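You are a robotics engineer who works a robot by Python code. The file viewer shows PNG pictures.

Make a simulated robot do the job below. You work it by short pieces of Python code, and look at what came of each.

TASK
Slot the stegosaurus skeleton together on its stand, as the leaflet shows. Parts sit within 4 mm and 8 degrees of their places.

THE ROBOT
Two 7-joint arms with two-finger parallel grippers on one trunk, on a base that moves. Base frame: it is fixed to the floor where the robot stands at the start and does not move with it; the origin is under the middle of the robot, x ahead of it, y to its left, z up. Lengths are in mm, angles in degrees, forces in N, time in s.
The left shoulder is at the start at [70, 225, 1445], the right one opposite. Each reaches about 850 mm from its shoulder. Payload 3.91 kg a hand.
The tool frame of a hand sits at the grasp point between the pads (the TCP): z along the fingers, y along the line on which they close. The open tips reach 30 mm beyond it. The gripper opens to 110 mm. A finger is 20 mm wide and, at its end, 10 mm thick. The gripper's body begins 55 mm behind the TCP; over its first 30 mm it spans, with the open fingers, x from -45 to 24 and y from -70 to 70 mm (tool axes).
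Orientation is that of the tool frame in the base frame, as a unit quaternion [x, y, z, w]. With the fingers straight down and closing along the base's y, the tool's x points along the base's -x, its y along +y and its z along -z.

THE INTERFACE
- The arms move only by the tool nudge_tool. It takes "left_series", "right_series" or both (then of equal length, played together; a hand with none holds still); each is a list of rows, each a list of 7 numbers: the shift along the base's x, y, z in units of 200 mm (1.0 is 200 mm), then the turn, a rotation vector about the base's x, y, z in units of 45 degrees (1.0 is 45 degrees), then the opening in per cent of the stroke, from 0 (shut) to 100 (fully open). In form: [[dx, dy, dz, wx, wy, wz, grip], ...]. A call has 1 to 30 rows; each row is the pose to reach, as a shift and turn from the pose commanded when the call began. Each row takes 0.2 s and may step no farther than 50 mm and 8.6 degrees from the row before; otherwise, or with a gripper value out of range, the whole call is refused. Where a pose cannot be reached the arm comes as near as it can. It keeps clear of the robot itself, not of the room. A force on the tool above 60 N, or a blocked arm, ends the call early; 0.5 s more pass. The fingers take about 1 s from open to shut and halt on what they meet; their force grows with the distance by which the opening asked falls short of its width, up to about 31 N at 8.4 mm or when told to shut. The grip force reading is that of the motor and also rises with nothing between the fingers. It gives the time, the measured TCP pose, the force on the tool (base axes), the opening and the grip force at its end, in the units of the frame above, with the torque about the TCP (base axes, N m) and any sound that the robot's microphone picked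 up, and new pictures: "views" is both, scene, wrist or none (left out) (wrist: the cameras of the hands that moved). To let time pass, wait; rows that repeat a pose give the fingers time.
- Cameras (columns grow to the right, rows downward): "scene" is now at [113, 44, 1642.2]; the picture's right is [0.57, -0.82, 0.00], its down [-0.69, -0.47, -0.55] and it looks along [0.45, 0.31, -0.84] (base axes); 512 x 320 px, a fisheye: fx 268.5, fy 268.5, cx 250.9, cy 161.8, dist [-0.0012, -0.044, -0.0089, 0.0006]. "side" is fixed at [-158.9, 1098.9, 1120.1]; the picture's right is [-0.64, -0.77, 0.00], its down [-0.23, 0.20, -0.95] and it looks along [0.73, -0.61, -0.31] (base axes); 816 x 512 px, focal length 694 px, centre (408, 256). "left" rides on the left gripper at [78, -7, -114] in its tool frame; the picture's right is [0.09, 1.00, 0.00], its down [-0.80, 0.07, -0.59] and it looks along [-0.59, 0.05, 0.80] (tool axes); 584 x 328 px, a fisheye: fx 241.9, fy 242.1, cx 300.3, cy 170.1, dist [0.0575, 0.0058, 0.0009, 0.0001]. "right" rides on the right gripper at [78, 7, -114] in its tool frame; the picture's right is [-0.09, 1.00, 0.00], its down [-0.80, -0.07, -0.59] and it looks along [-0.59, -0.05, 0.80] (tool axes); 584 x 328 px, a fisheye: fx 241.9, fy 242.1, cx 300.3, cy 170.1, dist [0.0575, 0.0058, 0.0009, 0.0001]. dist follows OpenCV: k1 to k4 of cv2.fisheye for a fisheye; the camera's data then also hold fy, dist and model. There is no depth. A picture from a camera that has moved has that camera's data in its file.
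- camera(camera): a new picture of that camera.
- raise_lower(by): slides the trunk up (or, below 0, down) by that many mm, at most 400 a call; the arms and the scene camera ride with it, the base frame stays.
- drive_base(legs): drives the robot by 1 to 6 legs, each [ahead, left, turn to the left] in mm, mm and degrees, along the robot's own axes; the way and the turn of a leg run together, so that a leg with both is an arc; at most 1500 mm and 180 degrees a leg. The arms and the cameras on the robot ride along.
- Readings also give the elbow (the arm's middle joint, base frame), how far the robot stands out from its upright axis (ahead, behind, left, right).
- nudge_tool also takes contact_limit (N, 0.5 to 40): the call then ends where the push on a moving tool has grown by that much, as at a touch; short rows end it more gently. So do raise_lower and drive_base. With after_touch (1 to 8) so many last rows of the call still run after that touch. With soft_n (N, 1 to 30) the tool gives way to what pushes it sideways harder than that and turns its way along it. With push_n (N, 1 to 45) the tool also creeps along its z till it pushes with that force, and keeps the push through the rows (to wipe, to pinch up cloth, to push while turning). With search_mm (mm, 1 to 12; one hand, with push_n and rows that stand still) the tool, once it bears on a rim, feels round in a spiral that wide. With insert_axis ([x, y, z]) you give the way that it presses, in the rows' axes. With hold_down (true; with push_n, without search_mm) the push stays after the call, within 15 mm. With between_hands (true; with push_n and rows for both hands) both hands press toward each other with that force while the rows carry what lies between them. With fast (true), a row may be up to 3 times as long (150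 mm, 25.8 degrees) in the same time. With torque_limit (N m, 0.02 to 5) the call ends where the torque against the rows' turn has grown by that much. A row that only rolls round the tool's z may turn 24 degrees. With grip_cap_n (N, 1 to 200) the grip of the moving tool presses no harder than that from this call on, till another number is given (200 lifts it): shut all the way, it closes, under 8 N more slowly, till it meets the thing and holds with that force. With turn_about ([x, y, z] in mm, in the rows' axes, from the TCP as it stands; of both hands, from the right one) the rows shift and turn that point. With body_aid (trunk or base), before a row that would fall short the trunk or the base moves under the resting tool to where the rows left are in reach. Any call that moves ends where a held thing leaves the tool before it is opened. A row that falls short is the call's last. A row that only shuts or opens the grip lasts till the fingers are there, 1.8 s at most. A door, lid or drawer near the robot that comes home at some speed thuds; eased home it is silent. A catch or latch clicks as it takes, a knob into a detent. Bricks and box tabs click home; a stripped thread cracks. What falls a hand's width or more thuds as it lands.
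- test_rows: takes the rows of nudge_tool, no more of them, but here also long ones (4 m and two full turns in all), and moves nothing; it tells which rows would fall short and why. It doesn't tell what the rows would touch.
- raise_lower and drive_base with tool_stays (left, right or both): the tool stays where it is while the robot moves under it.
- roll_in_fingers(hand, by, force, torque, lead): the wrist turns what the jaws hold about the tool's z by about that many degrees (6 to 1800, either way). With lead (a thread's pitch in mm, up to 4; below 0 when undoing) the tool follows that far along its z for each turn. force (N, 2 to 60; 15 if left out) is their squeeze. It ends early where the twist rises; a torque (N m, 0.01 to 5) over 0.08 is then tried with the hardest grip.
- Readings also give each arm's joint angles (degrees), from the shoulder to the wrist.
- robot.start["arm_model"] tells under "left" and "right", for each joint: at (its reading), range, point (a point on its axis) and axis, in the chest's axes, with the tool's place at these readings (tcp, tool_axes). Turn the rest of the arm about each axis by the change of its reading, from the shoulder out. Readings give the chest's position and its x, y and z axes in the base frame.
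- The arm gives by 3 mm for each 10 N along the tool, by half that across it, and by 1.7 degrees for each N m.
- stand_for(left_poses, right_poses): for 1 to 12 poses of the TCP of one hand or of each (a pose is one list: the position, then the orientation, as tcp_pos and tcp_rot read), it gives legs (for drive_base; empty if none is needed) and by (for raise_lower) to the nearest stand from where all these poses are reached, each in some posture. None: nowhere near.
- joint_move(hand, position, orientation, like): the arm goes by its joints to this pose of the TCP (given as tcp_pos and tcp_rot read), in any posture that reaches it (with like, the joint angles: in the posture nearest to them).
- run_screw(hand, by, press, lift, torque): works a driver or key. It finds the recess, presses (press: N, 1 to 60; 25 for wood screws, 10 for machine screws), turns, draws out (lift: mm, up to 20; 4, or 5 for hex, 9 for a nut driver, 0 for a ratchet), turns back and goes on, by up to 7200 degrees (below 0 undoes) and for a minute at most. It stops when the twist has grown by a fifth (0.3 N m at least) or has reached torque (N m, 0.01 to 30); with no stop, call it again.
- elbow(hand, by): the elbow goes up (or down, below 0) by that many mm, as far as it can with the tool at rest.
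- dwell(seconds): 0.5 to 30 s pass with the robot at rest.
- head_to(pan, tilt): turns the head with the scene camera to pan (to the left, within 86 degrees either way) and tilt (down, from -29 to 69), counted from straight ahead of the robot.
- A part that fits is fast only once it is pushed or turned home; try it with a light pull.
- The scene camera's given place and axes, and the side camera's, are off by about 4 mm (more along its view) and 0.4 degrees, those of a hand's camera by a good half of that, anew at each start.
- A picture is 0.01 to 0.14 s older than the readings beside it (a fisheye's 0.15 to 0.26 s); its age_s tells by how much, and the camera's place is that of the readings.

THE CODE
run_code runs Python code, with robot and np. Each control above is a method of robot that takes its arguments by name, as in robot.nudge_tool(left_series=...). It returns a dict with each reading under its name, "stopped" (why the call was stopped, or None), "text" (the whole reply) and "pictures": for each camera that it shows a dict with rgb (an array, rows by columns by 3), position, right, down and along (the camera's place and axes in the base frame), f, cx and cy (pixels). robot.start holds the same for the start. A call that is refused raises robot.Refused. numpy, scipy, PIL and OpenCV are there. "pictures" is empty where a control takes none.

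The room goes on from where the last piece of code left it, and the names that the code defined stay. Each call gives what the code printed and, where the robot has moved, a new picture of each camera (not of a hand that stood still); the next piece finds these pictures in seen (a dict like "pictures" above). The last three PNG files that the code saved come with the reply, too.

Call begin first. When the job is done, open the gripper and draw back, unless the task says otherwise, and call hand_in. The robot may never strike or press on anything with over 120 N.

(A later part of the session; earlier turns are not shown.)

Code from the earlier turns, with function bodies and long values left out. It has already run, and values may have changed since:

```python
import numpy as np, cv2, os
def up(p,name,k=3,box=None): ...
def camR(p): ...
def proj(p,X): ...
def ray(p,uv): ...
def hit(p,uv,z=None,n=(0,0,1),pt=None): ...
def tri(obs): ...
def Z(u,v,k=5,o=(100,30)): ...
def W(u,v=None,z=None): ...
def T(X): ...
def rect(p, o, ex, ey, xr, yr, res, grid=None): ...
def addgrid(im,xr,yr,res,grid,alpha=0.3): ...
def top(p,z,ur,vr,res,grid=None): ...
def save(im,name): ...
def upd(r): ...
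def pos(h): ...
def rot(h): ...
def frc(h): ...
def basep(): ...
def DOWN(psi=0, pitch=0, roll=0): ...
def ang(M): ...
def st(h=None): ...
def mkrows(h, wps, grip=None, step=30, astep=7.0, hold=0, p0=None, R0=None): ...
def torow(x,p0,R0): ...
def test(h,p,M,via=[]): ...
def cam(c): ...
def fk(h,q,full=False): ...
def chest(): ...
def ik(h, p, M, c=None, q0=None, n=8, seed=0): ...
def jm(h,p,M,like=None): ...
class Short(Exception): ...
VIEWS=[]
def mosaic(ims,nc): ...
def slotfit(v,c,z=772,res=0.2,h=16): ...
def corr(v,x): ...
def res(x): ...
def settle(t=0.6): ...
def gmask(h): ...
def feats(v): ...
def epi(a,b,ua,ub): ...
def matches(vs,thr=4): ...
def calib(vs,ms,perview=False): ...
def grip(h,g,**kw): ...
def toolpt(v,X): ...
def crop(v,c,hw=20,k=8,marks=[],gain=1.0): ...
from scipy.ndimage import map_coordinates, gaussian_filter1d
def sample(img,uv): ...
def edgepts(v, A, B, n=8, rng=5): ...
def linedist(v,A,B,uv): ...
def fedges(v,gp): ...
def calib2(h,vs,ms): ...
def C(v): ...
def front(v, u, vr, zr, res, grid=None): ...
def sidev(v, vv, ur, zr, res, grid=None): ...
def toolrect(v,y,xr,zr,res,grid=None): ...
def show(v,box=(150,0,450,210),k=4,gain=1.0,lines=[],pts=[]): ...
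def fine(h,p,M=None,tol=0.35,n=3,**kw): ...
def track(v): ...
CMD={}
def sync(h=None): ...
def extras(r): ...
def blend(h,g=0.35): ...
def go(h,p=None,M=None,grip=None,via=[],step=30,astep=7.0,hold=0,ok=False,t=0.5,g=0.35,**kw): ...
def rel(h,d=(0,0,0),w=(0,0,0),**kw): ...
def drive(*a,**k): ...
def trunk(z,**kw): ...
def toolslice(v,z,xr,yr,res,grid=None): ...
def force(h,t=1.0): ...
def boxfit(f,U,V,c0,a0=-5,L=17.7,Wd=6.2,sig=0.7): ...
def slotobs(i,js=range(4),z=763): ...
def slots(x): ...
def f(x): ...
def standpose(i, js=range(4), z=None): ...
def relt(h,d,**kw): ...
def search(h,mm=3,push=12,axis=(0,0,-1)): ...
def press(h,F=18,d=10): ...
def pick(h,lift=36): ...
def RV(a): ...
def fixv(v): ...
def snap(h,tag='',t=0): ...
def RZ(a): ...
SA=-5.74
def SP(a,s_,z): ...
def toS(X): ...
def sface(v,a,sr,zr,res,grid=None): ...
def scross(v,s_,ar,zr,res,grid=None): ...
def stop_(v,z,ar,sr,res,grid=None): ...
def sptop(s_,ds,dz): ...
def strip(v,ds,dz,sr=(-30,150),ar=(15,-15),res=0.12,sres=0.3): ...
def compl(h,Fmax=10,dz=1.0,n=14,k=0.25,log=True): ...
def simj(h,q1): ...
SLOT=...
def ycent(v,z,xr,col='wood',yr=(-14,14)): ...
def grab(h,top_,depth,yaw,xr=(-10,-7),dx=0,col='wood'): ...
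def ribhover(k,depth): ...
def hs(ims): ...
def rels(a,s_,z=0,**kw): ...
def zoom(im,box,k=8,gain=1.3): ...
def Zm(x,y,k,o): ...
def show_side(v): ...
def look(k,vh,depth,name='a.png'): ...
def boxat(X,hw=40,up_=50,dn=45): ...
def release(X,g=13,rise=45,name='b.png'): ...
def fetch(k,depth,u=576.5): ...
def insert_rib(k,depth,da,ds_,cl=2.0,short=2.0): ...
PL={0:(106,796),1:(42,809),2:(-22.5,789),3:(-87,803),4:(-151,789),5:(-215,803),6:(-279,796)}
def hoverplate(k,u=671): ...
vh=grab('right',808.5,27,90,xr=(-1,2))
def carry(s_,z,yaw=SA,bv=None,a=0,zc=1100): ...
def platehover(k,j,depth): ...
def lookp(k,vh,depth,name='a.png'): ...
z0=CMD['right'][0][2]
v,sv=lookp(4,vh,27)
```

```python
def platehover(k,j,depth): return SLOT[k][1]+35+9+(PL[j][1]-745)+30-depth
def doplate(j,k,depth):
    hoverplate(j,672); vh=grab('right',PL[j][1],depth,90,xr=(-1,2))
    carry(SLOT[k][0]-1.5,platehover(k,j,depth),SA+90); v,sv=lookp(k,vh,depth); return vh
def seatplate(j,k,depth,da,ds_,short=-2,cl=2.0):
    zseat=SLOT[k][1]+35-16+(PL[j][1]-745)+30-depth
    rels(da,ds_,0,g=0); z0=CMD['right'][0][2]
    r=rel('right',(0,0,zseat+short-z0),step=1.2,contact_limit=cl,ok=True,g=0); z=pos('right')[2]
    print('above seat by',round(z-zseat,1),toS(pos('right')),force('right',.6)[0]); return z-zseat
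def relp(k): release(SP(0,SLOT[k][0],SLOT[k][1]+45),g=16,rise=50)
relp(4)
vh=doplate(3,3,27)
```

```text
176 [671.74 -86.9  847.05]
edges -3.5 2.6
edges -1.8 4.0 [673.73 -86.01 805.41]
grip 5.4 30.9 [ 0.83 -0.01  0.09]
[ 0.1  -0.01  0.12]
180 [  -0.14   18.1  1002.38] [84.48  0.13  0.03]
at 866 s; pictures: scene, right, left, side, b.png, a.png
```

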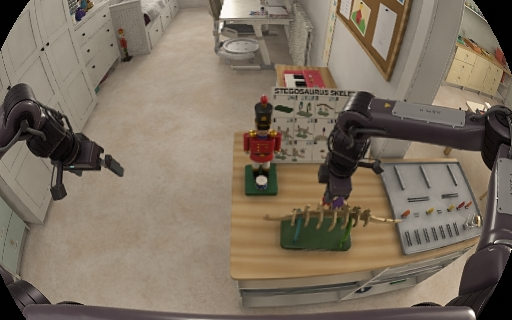

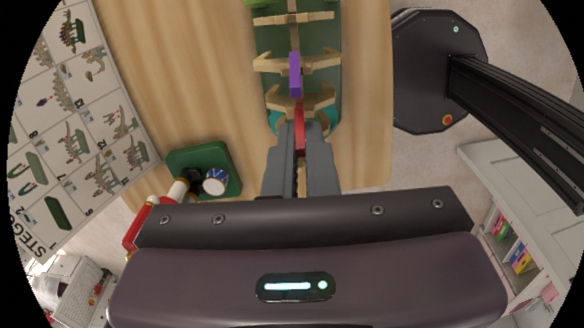

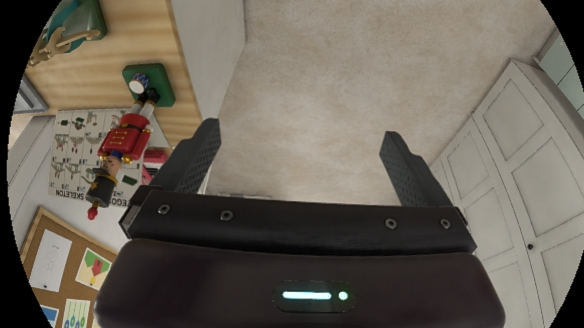

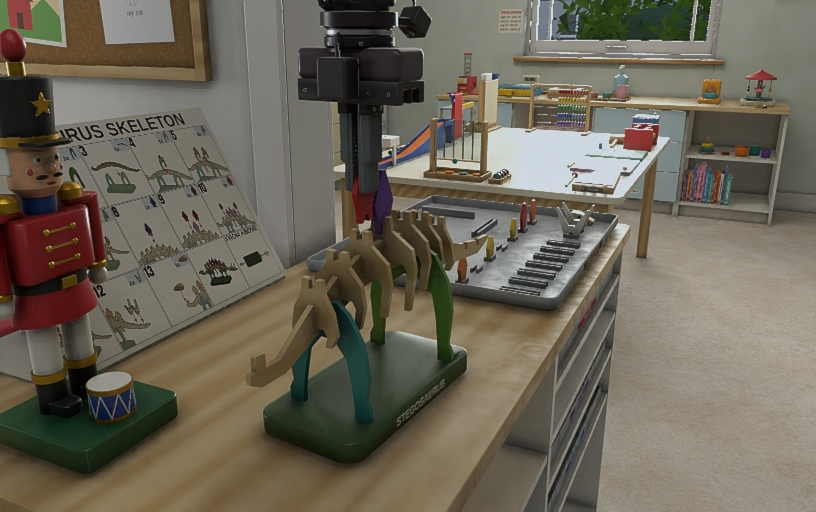

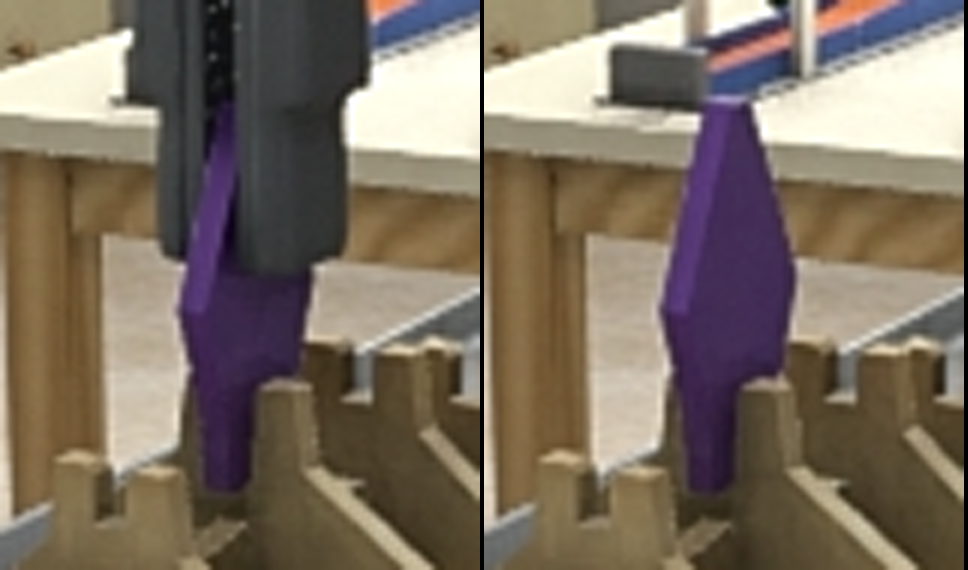

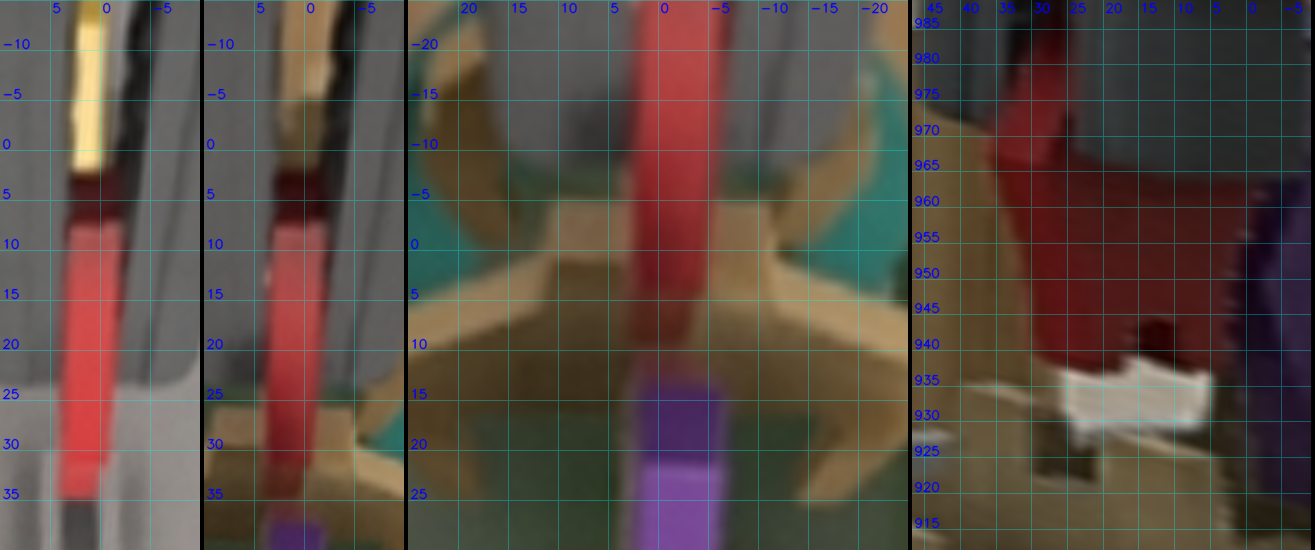

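```python
def xfar(v,z,yc):
    im=toolslice(v,z,(-11,12),(yc-1.5,yc+1.5),0.1).astype(float); pr=im.mean(1)
    f=gaussian_filter1d((pr.max(1)-pr.min(1))/(pr.max(1)+1),3); xs=-11+0.1*np.arange(len(f))
    thr=(f.min()+np.median(f[-40:]))/2*0.85; i=len(f)-1
    while i>0 and f[i]>thr: i-=1
    return xs[i]
def doplate(j,k,depth):
    v=hoverplate(j,672); zt=v['tcp'][2]-PL[j][1]; a,b=ycent(v,zt,(3,6)); dx=xfar(v,zt,a+3)+2.9; print('dx',dx)
    if abs(dx)>7: raise Short('dx')
    relt('right',(dx,a+3,0))
    vh=grab('right',PL[j][1],depth,90,xr=(0,3))
    carry(SLOT[k][0]-1.5,platehover(k,j,depth),SA+90); v,sv=lookp(k,vh,depth); return vh
PL={0:(106,796),1:(42,809),2:(-24,789),3:(-89,803),4:(-153.5,789),5:(-217.5,803),6:(-282,796)}
e=seatplate(3,3,27,0.4,4.9)
if e<3.5:
    relp(3); vh=doplate(5,5,27)
```

```text
> ["stopped in row 23 (right hand): the force on the tool changed by as much as was asked; the commanded pose now lies on the row's line, as far along as the tool got"]
above seat by -0.5 [  0.29  21.7  976.5 ] [-0.01  0.04  1.1 ]
184 [ 672.76 -215.34  847.02]
dx 5.500000000000002
edges -3.0 3.1
edges -2.8 3.0 [ 672.79 -222.12  805.75]
grip 5.3 30.6 [ 0.15 -0.19 -0.2 ]
[-0.22 -0.28 -0.2 ]
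188 [   1.96  -57.87 1004.76] [84.42 -0.35 -0.11]
at 916 s; pictures: scene, right, left, side, b.png, a.png
```

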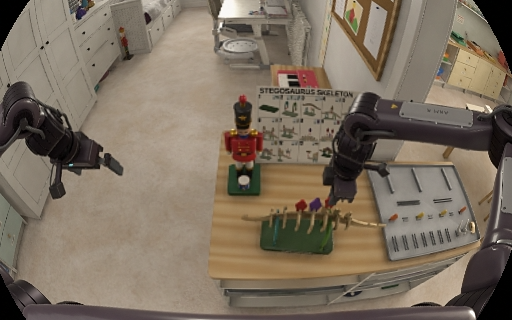

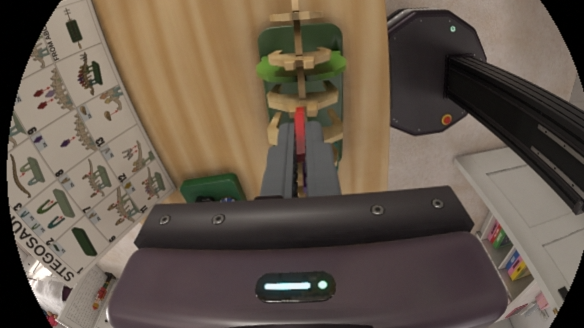

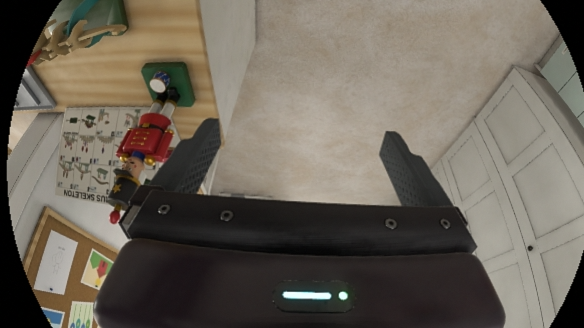

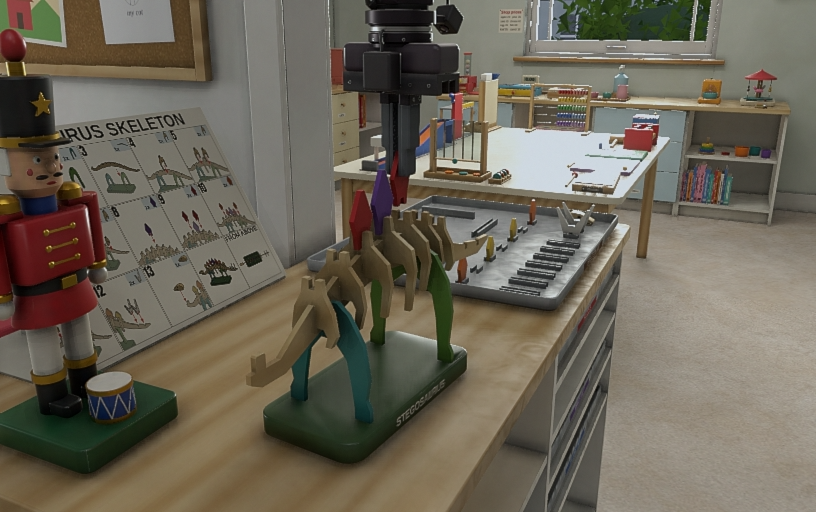

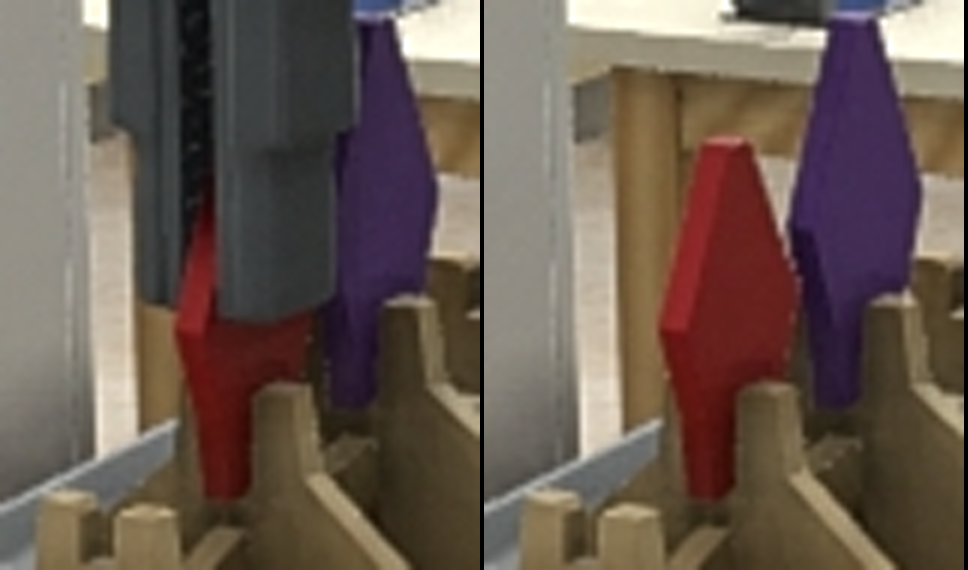

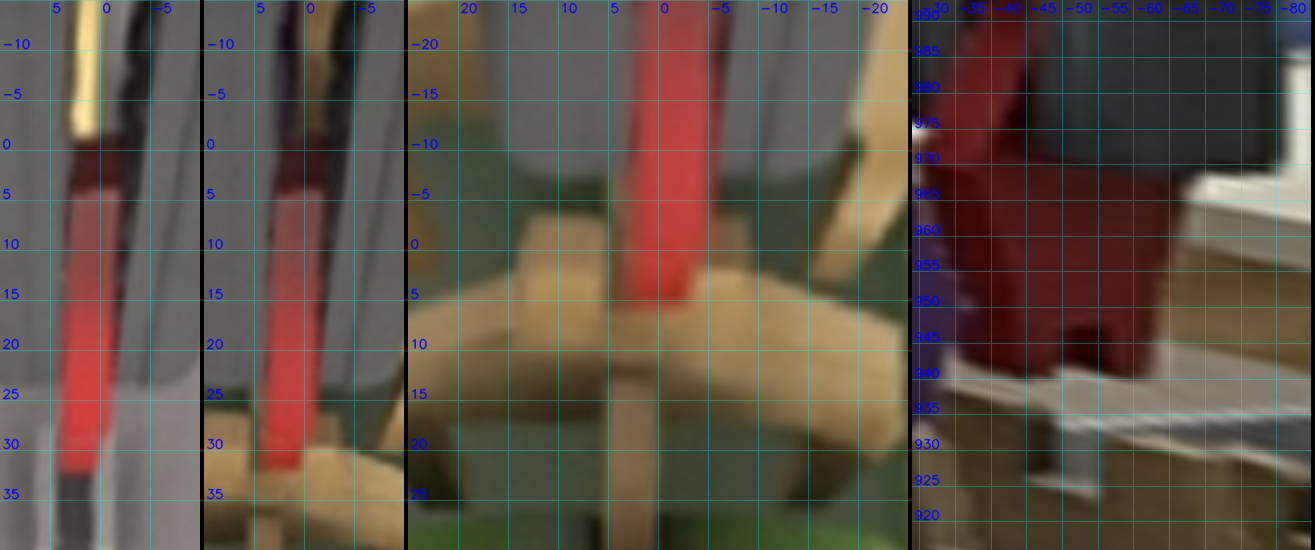

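```python
PL[6]=(-285,796); PL[4]=(-155.5,789)
e=seatplate(5,5,27,-1.7,-1.0)
if e<3.5:
    relp(5); vh=doplate(0,2,26)
```

```text
> ["stopped in row 23 (right hand): the force on the tool changed by as much as was asked; the commanded pose now lies on the row's line, as far along as the tool got"]
above seat by 0.2 [ -0.79 -58.39 981.2 ] [ 0.47 -0.06  0.76]
192 [672.53 106.19 840.95]
dx -1.9999999999999996
edges -2.5 3.6
edges -4.2 1.8 [671.48 108.55 801.29]
grip 5.1 31.3 [-0.31 -0.27  0.03]
[0.03 0.43 0.  ]
196 [ -0.35  54.12 983.15] [84.33  0.1   0.05]
at 966 s; pictures: scene, right, left, side, b.png, a.png
```

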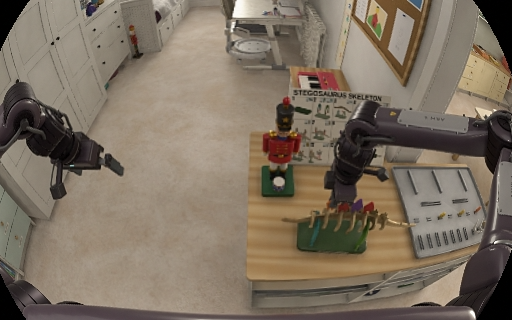

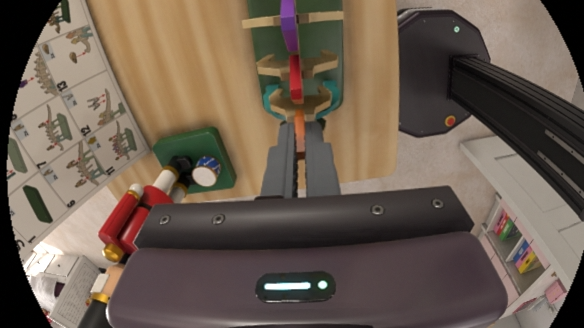

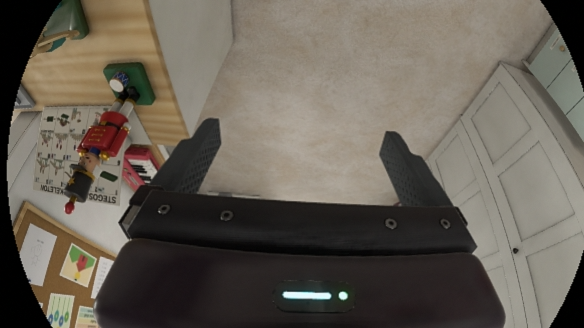

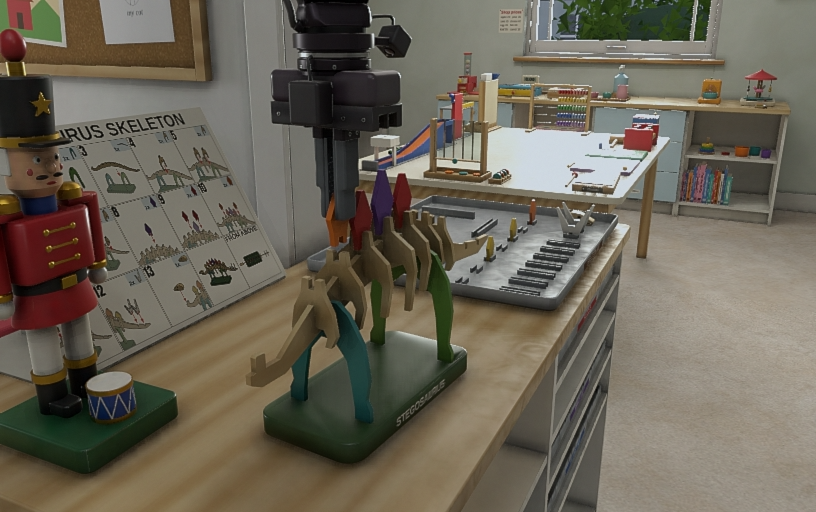

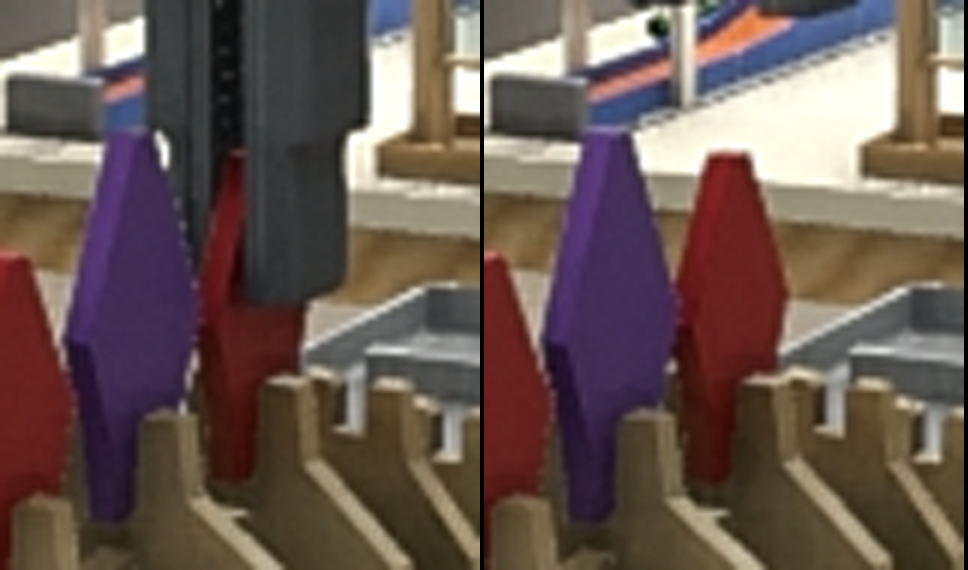

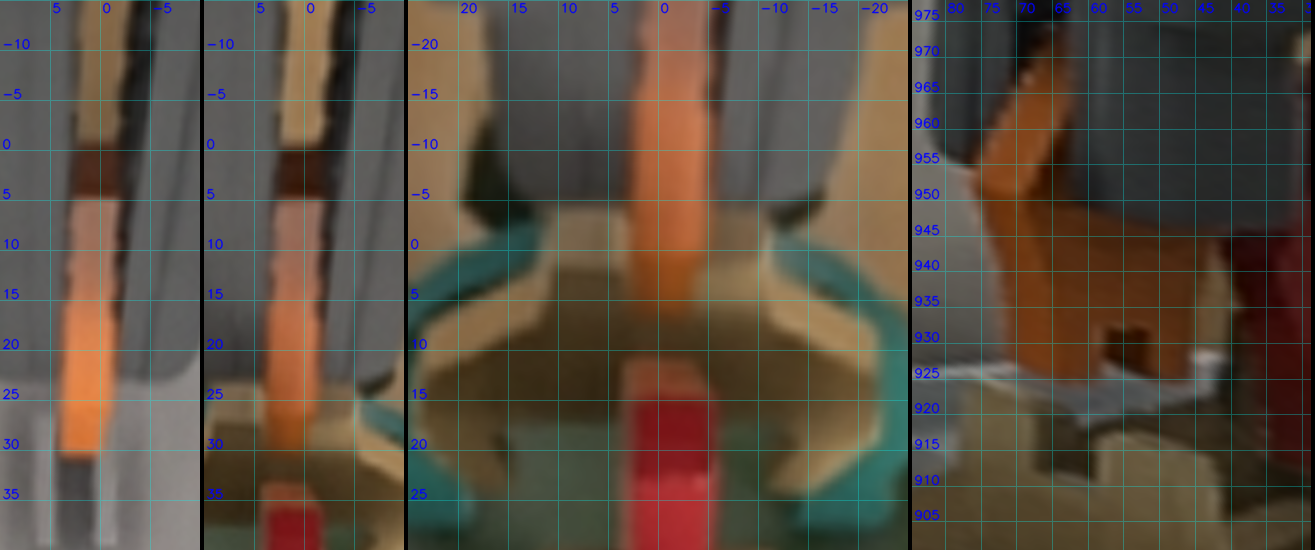

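```python
e=seatplate(0,2,26,0,1.4)
if e<3.5:
    relp(2); vh=doplate(6,6,26)
```

```text
> ["stopped in row 22 (right hand): the force on the tool changed by as much as was asked; the commanded pose now lies on the row's line, as far along as the tool got"]
above seat by 0.6 [  1.05  55.92 960.6 ] [ 0.02 -0.06  0.51]
200 [ 671.84 -286.06  842.33]
dx 1.7000000000000006
edges -2.5 3.7
edges -2.6 3.4 [ 671.6  -286.11  801.57]
grip 4.7 30.8 [ 0.2  -0.1  -0.05]
[0.07 0.28 0.09]
204 [  0.75 -95.29 989.64] [83.94 -0.05  0.01]
at 1017 s; pictures: scene, right, left, side, b.png, a.png
```

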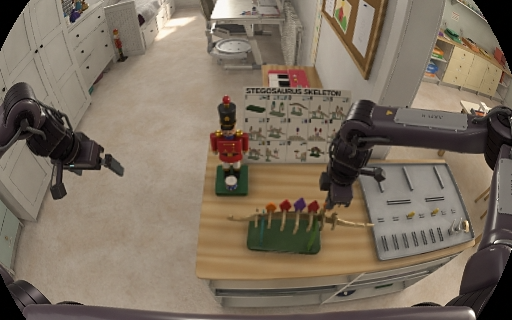

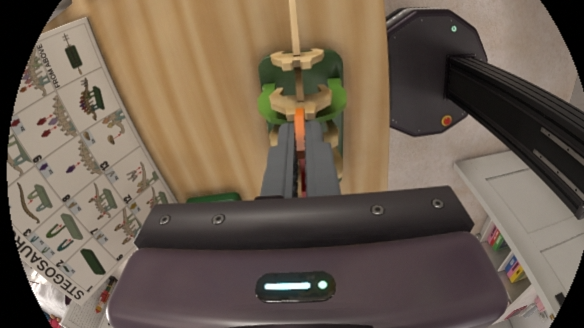

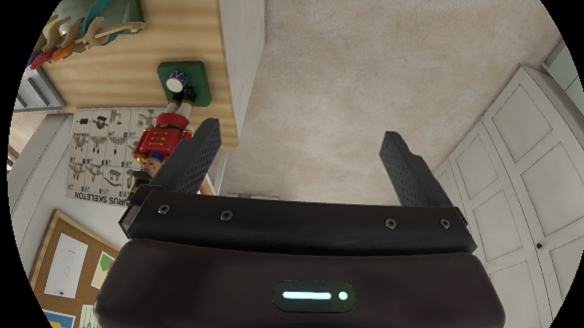

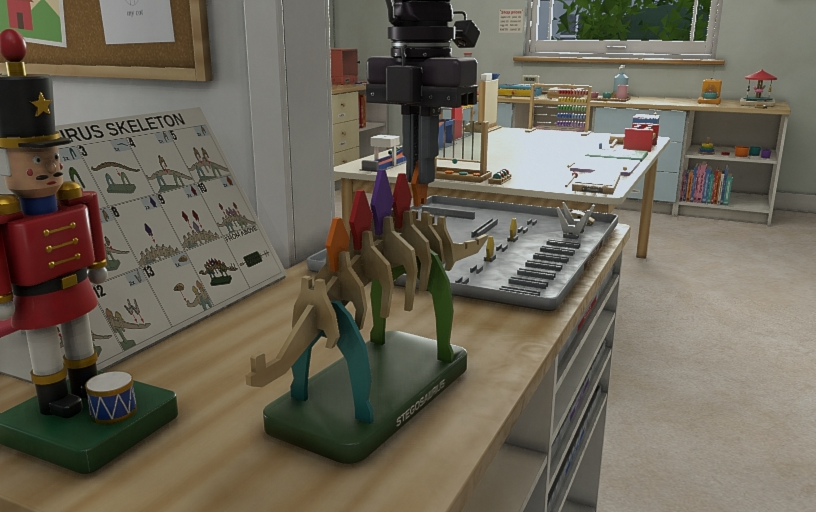

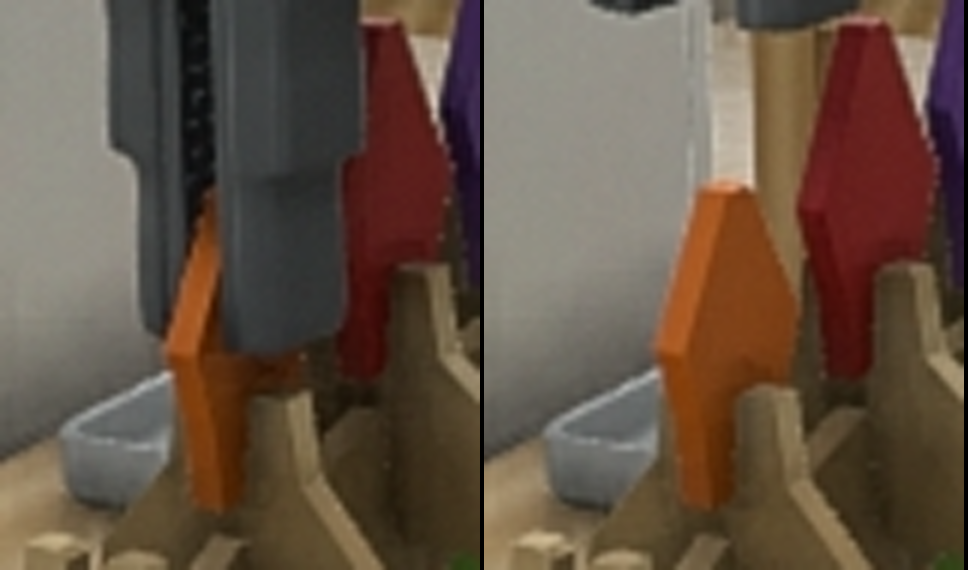

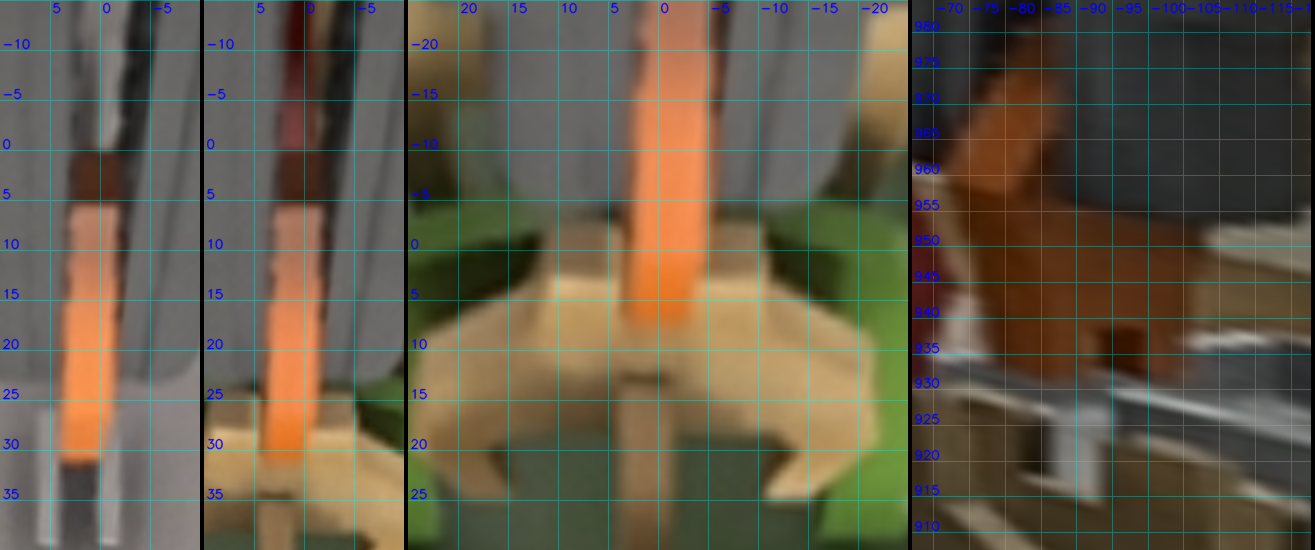

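```python
e=seatplate(6,6,26,-0.2,0.6,short=1.5)
if e<4:
    relp(6); vh=doplate(2,1,22)
```

```text
above seat by 0.6 [ -1.07 -95.83 967.1 ] [-0.15 -0.27  0.27]
208 [671.39 -24.66 834.31]
dx -1.1999999999999997
edges -3.2 3.0
edges -1.7 3.6 [672.49 -21.37 797.34]
grip 4.9 30.2 [2.08 0.2  0.09]
[ 0.24  0.12 -0.05]
212 [  0.2   94.25 966.68] [84.12 -0.02  0.04]
at 1066 s; pictures: scene, right, left, side, b.png, a.png
```

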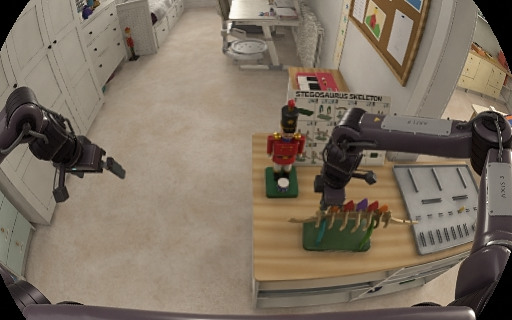

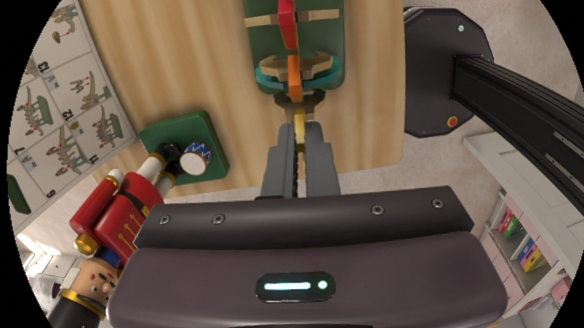

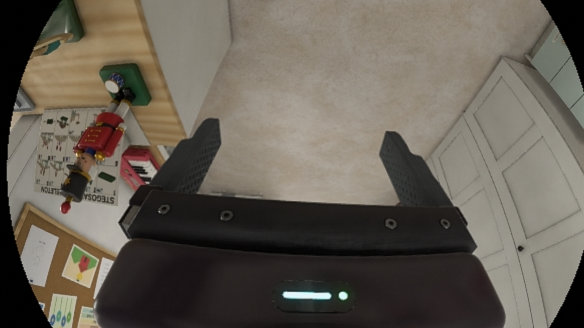

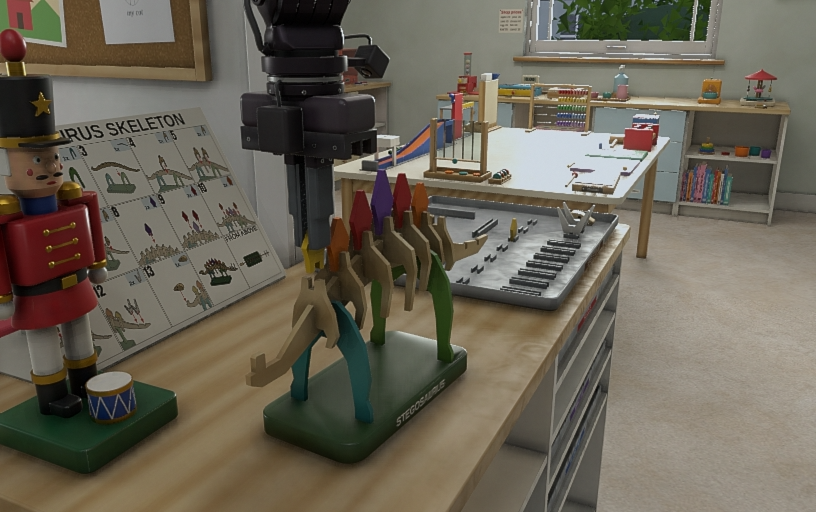

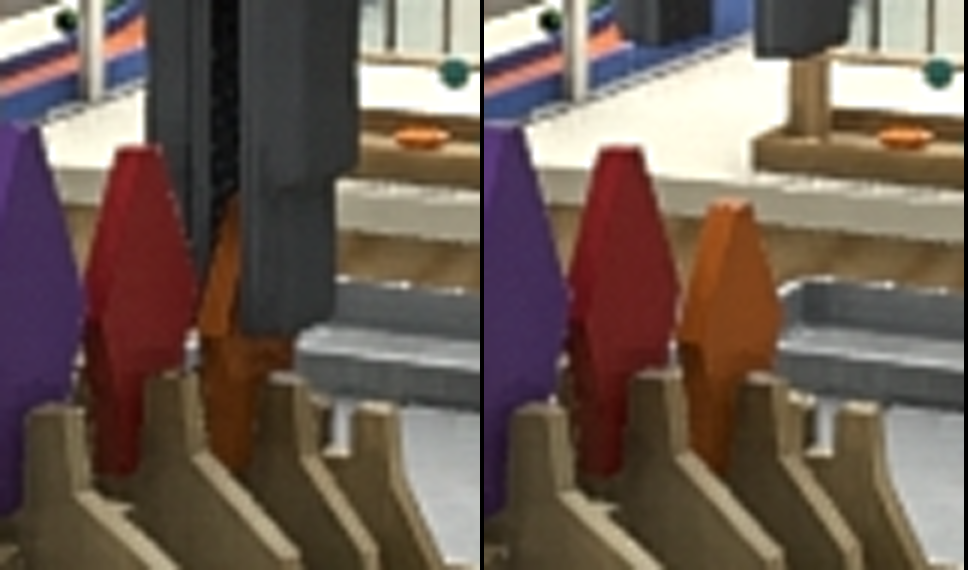

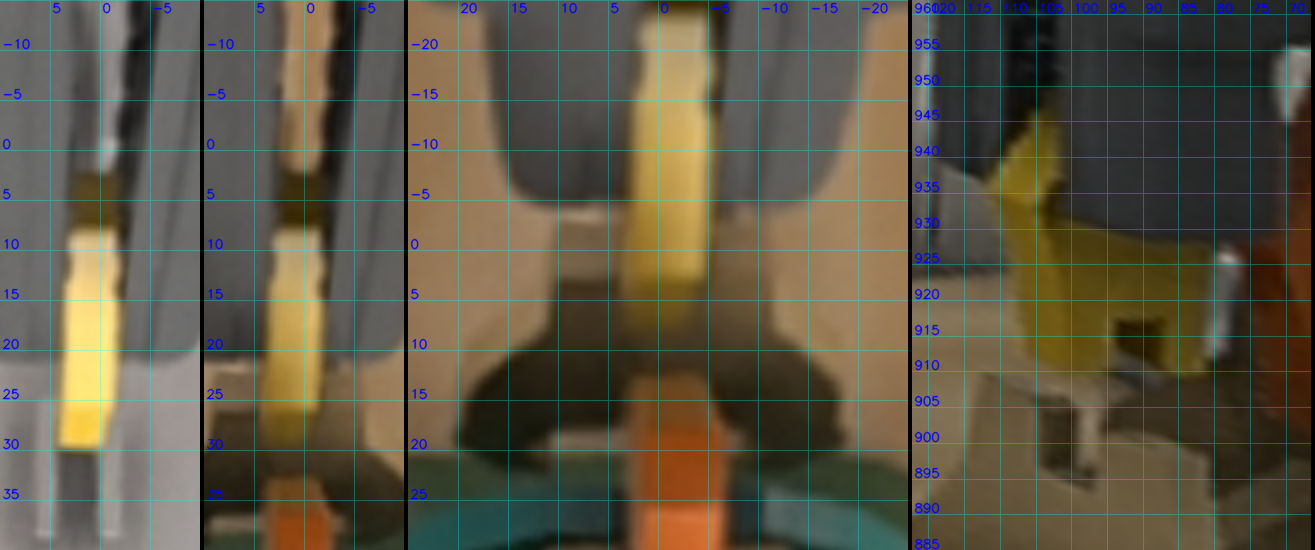

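```python
e=seatplate(2,1,22,0.4,2.1,short=1.0)
if e<4:
    relp(1); vh=doplate(4,7,22)
```

```text
above seat by 1.0 [  0.62  95.61 942.  ] [-0.11 -0.2   0.28]
216 [ 671.69 -155.67  835.17]
dx -0.49999999999999956
edges -2.6 3.7
edges -3.3 2.6 [ 670.47 -153.65  798.87]
grip 5.0 30.7 [ 2.44 -0.76  0.11]
[-0.26 -0.12  0.14]
220 [  -0.58 -133.13  974.7 ] [84.12 -0.14  0.16]
at 1114 s; pictures: scene, right, left, side, b.png, a.png
```

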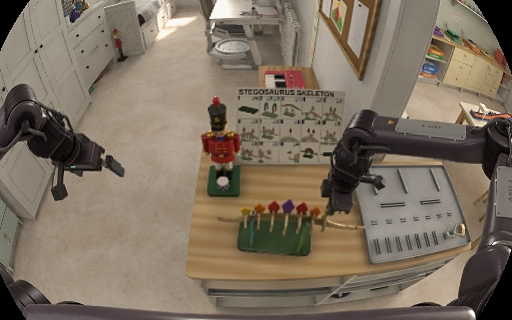

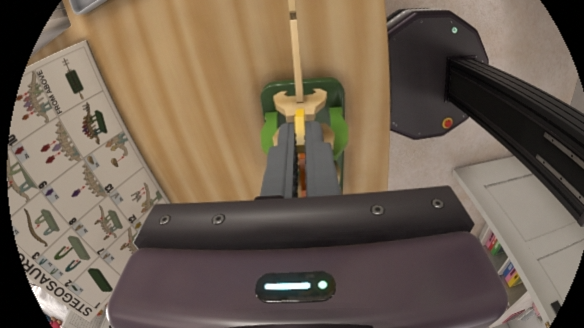

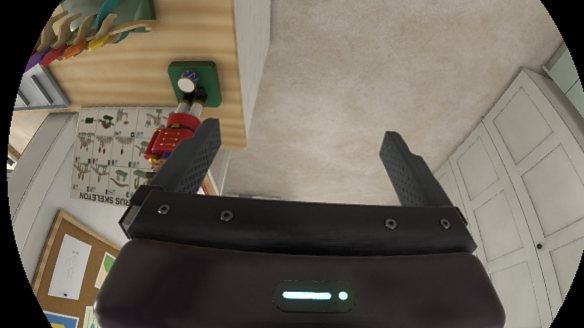

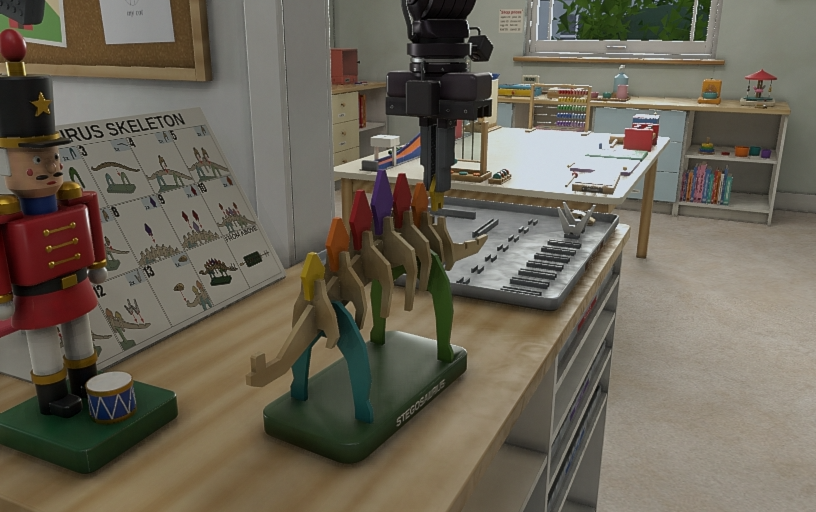

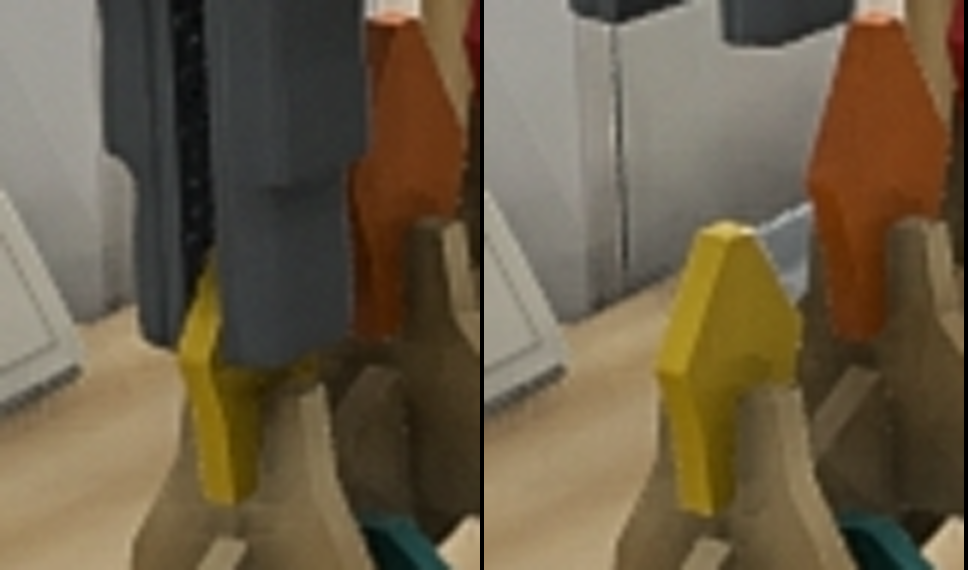

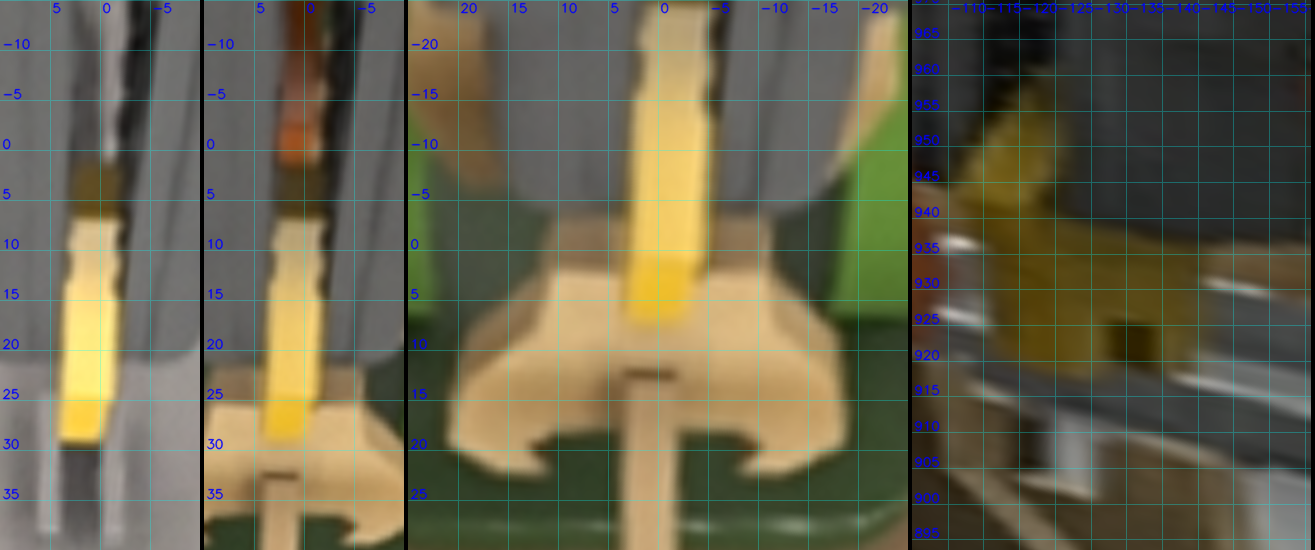

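```python
e=seatplate(4,7,22,0.4,1.7,short=1.5)
if e<4:
    relp(7)
    p=CMD['right'][0].copy(); p[2]=1085; go('right',p,None,grip=100); drive(150,-10)
    go('right',(600,-250,1000),DOWN(90))
    TV=[]
    for p,a in[((585,-300,860),(90,25)),((580,-240,850),(90,0)),((580,-205,850),(0,0)),((580,-251,850),(0,0)),((580,-310,830),(0,0)),((585,-120,850),(0,0))]:
        go('right',p,DOWN(*a)); TV.append(snap('right','spike')['id'])
    print(TV)
    save(mosaic([VIEWS[i]['rgb'][:200,100:500][::-1,::-1] for i in TV],3),'a.png')
```

```text
above seat by 0.7 [  -0.1  -131.48  950.2 ] [ 0.08 -0.02  0.09]
[224, 225, 226, 227, 228, 229]
at 1147 s; pictures: scene, right, left, side, b.png, a.png
```

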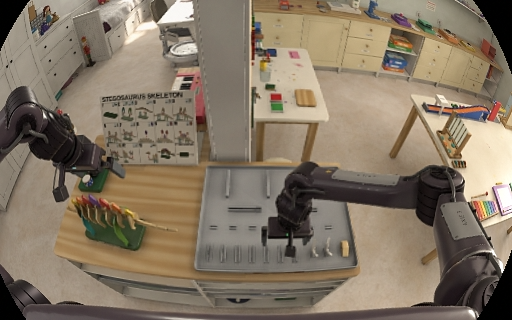

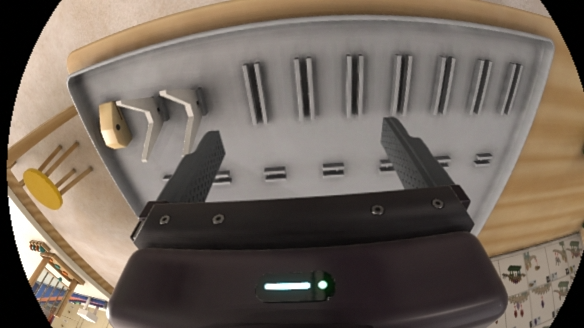

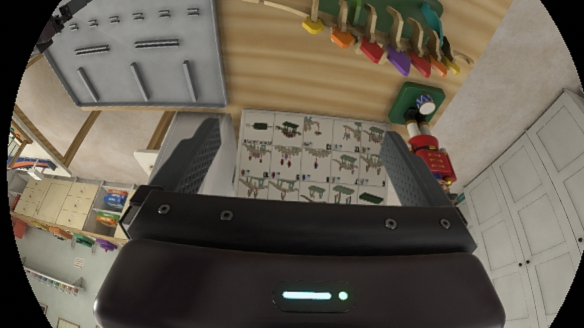

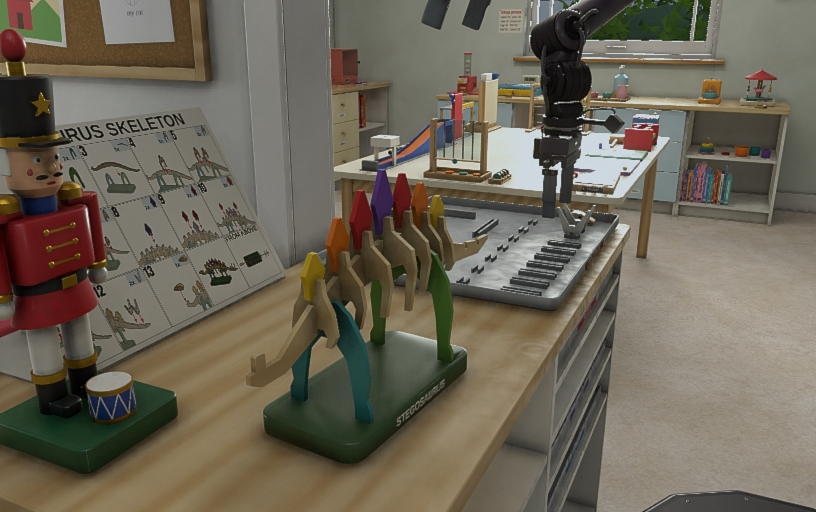

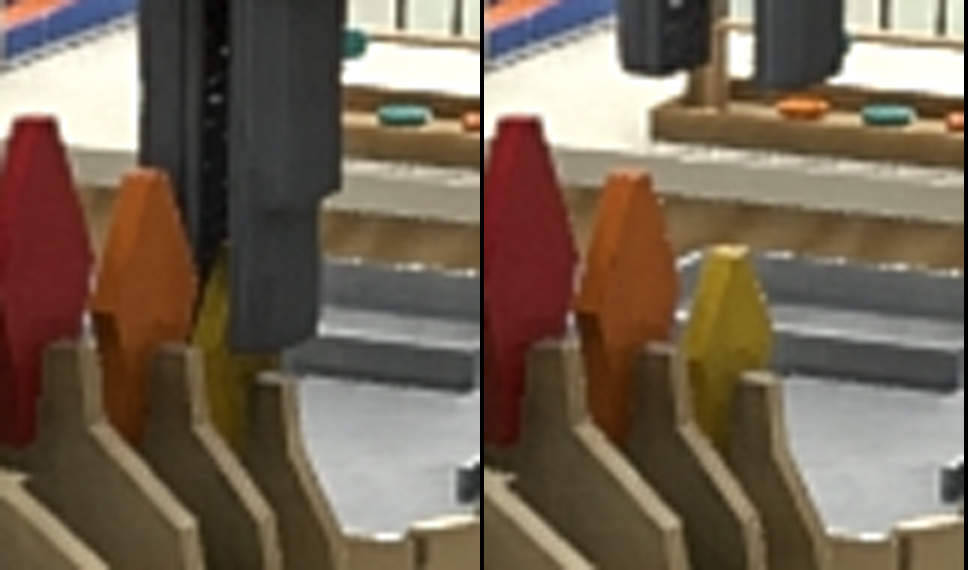

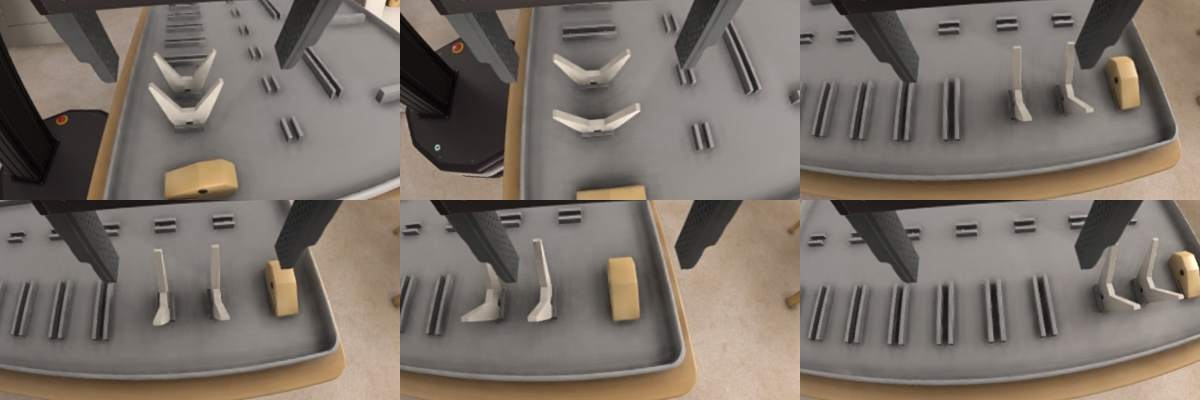

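```python
g=lambda im:np.clip(im*1.25,0,255).astype(np.uint8)
r1=hs([top(C(i),805,(540,620),(-280,-200),0.2,10) for i in(226,227,225)])
r2=hs([sidev(C(224),-268,(535,620),(735,820),0.2,10),sidev(C(224),-222,(535,620),(735,820),0.2,10),sidev(C(229),-216,(535,620),(735,820),0.2,10)])
save(r1,'a.png'); save(r2,'b.png')
def vcrop(i,X,hw=35,k=6):
    c=proj(C(i),W(X))[0]; return np.ascontiguousarray(crop(VIEWS[i],c,hw,k,gain=1.2)[::-1,::-1])
save(hs([vcrop(i,(577,-320,760),42,5) for i in(224,226,228,229)]),'c.png')
```

```text
at 1147 s; pictures: a.png, b.png, c.png
```

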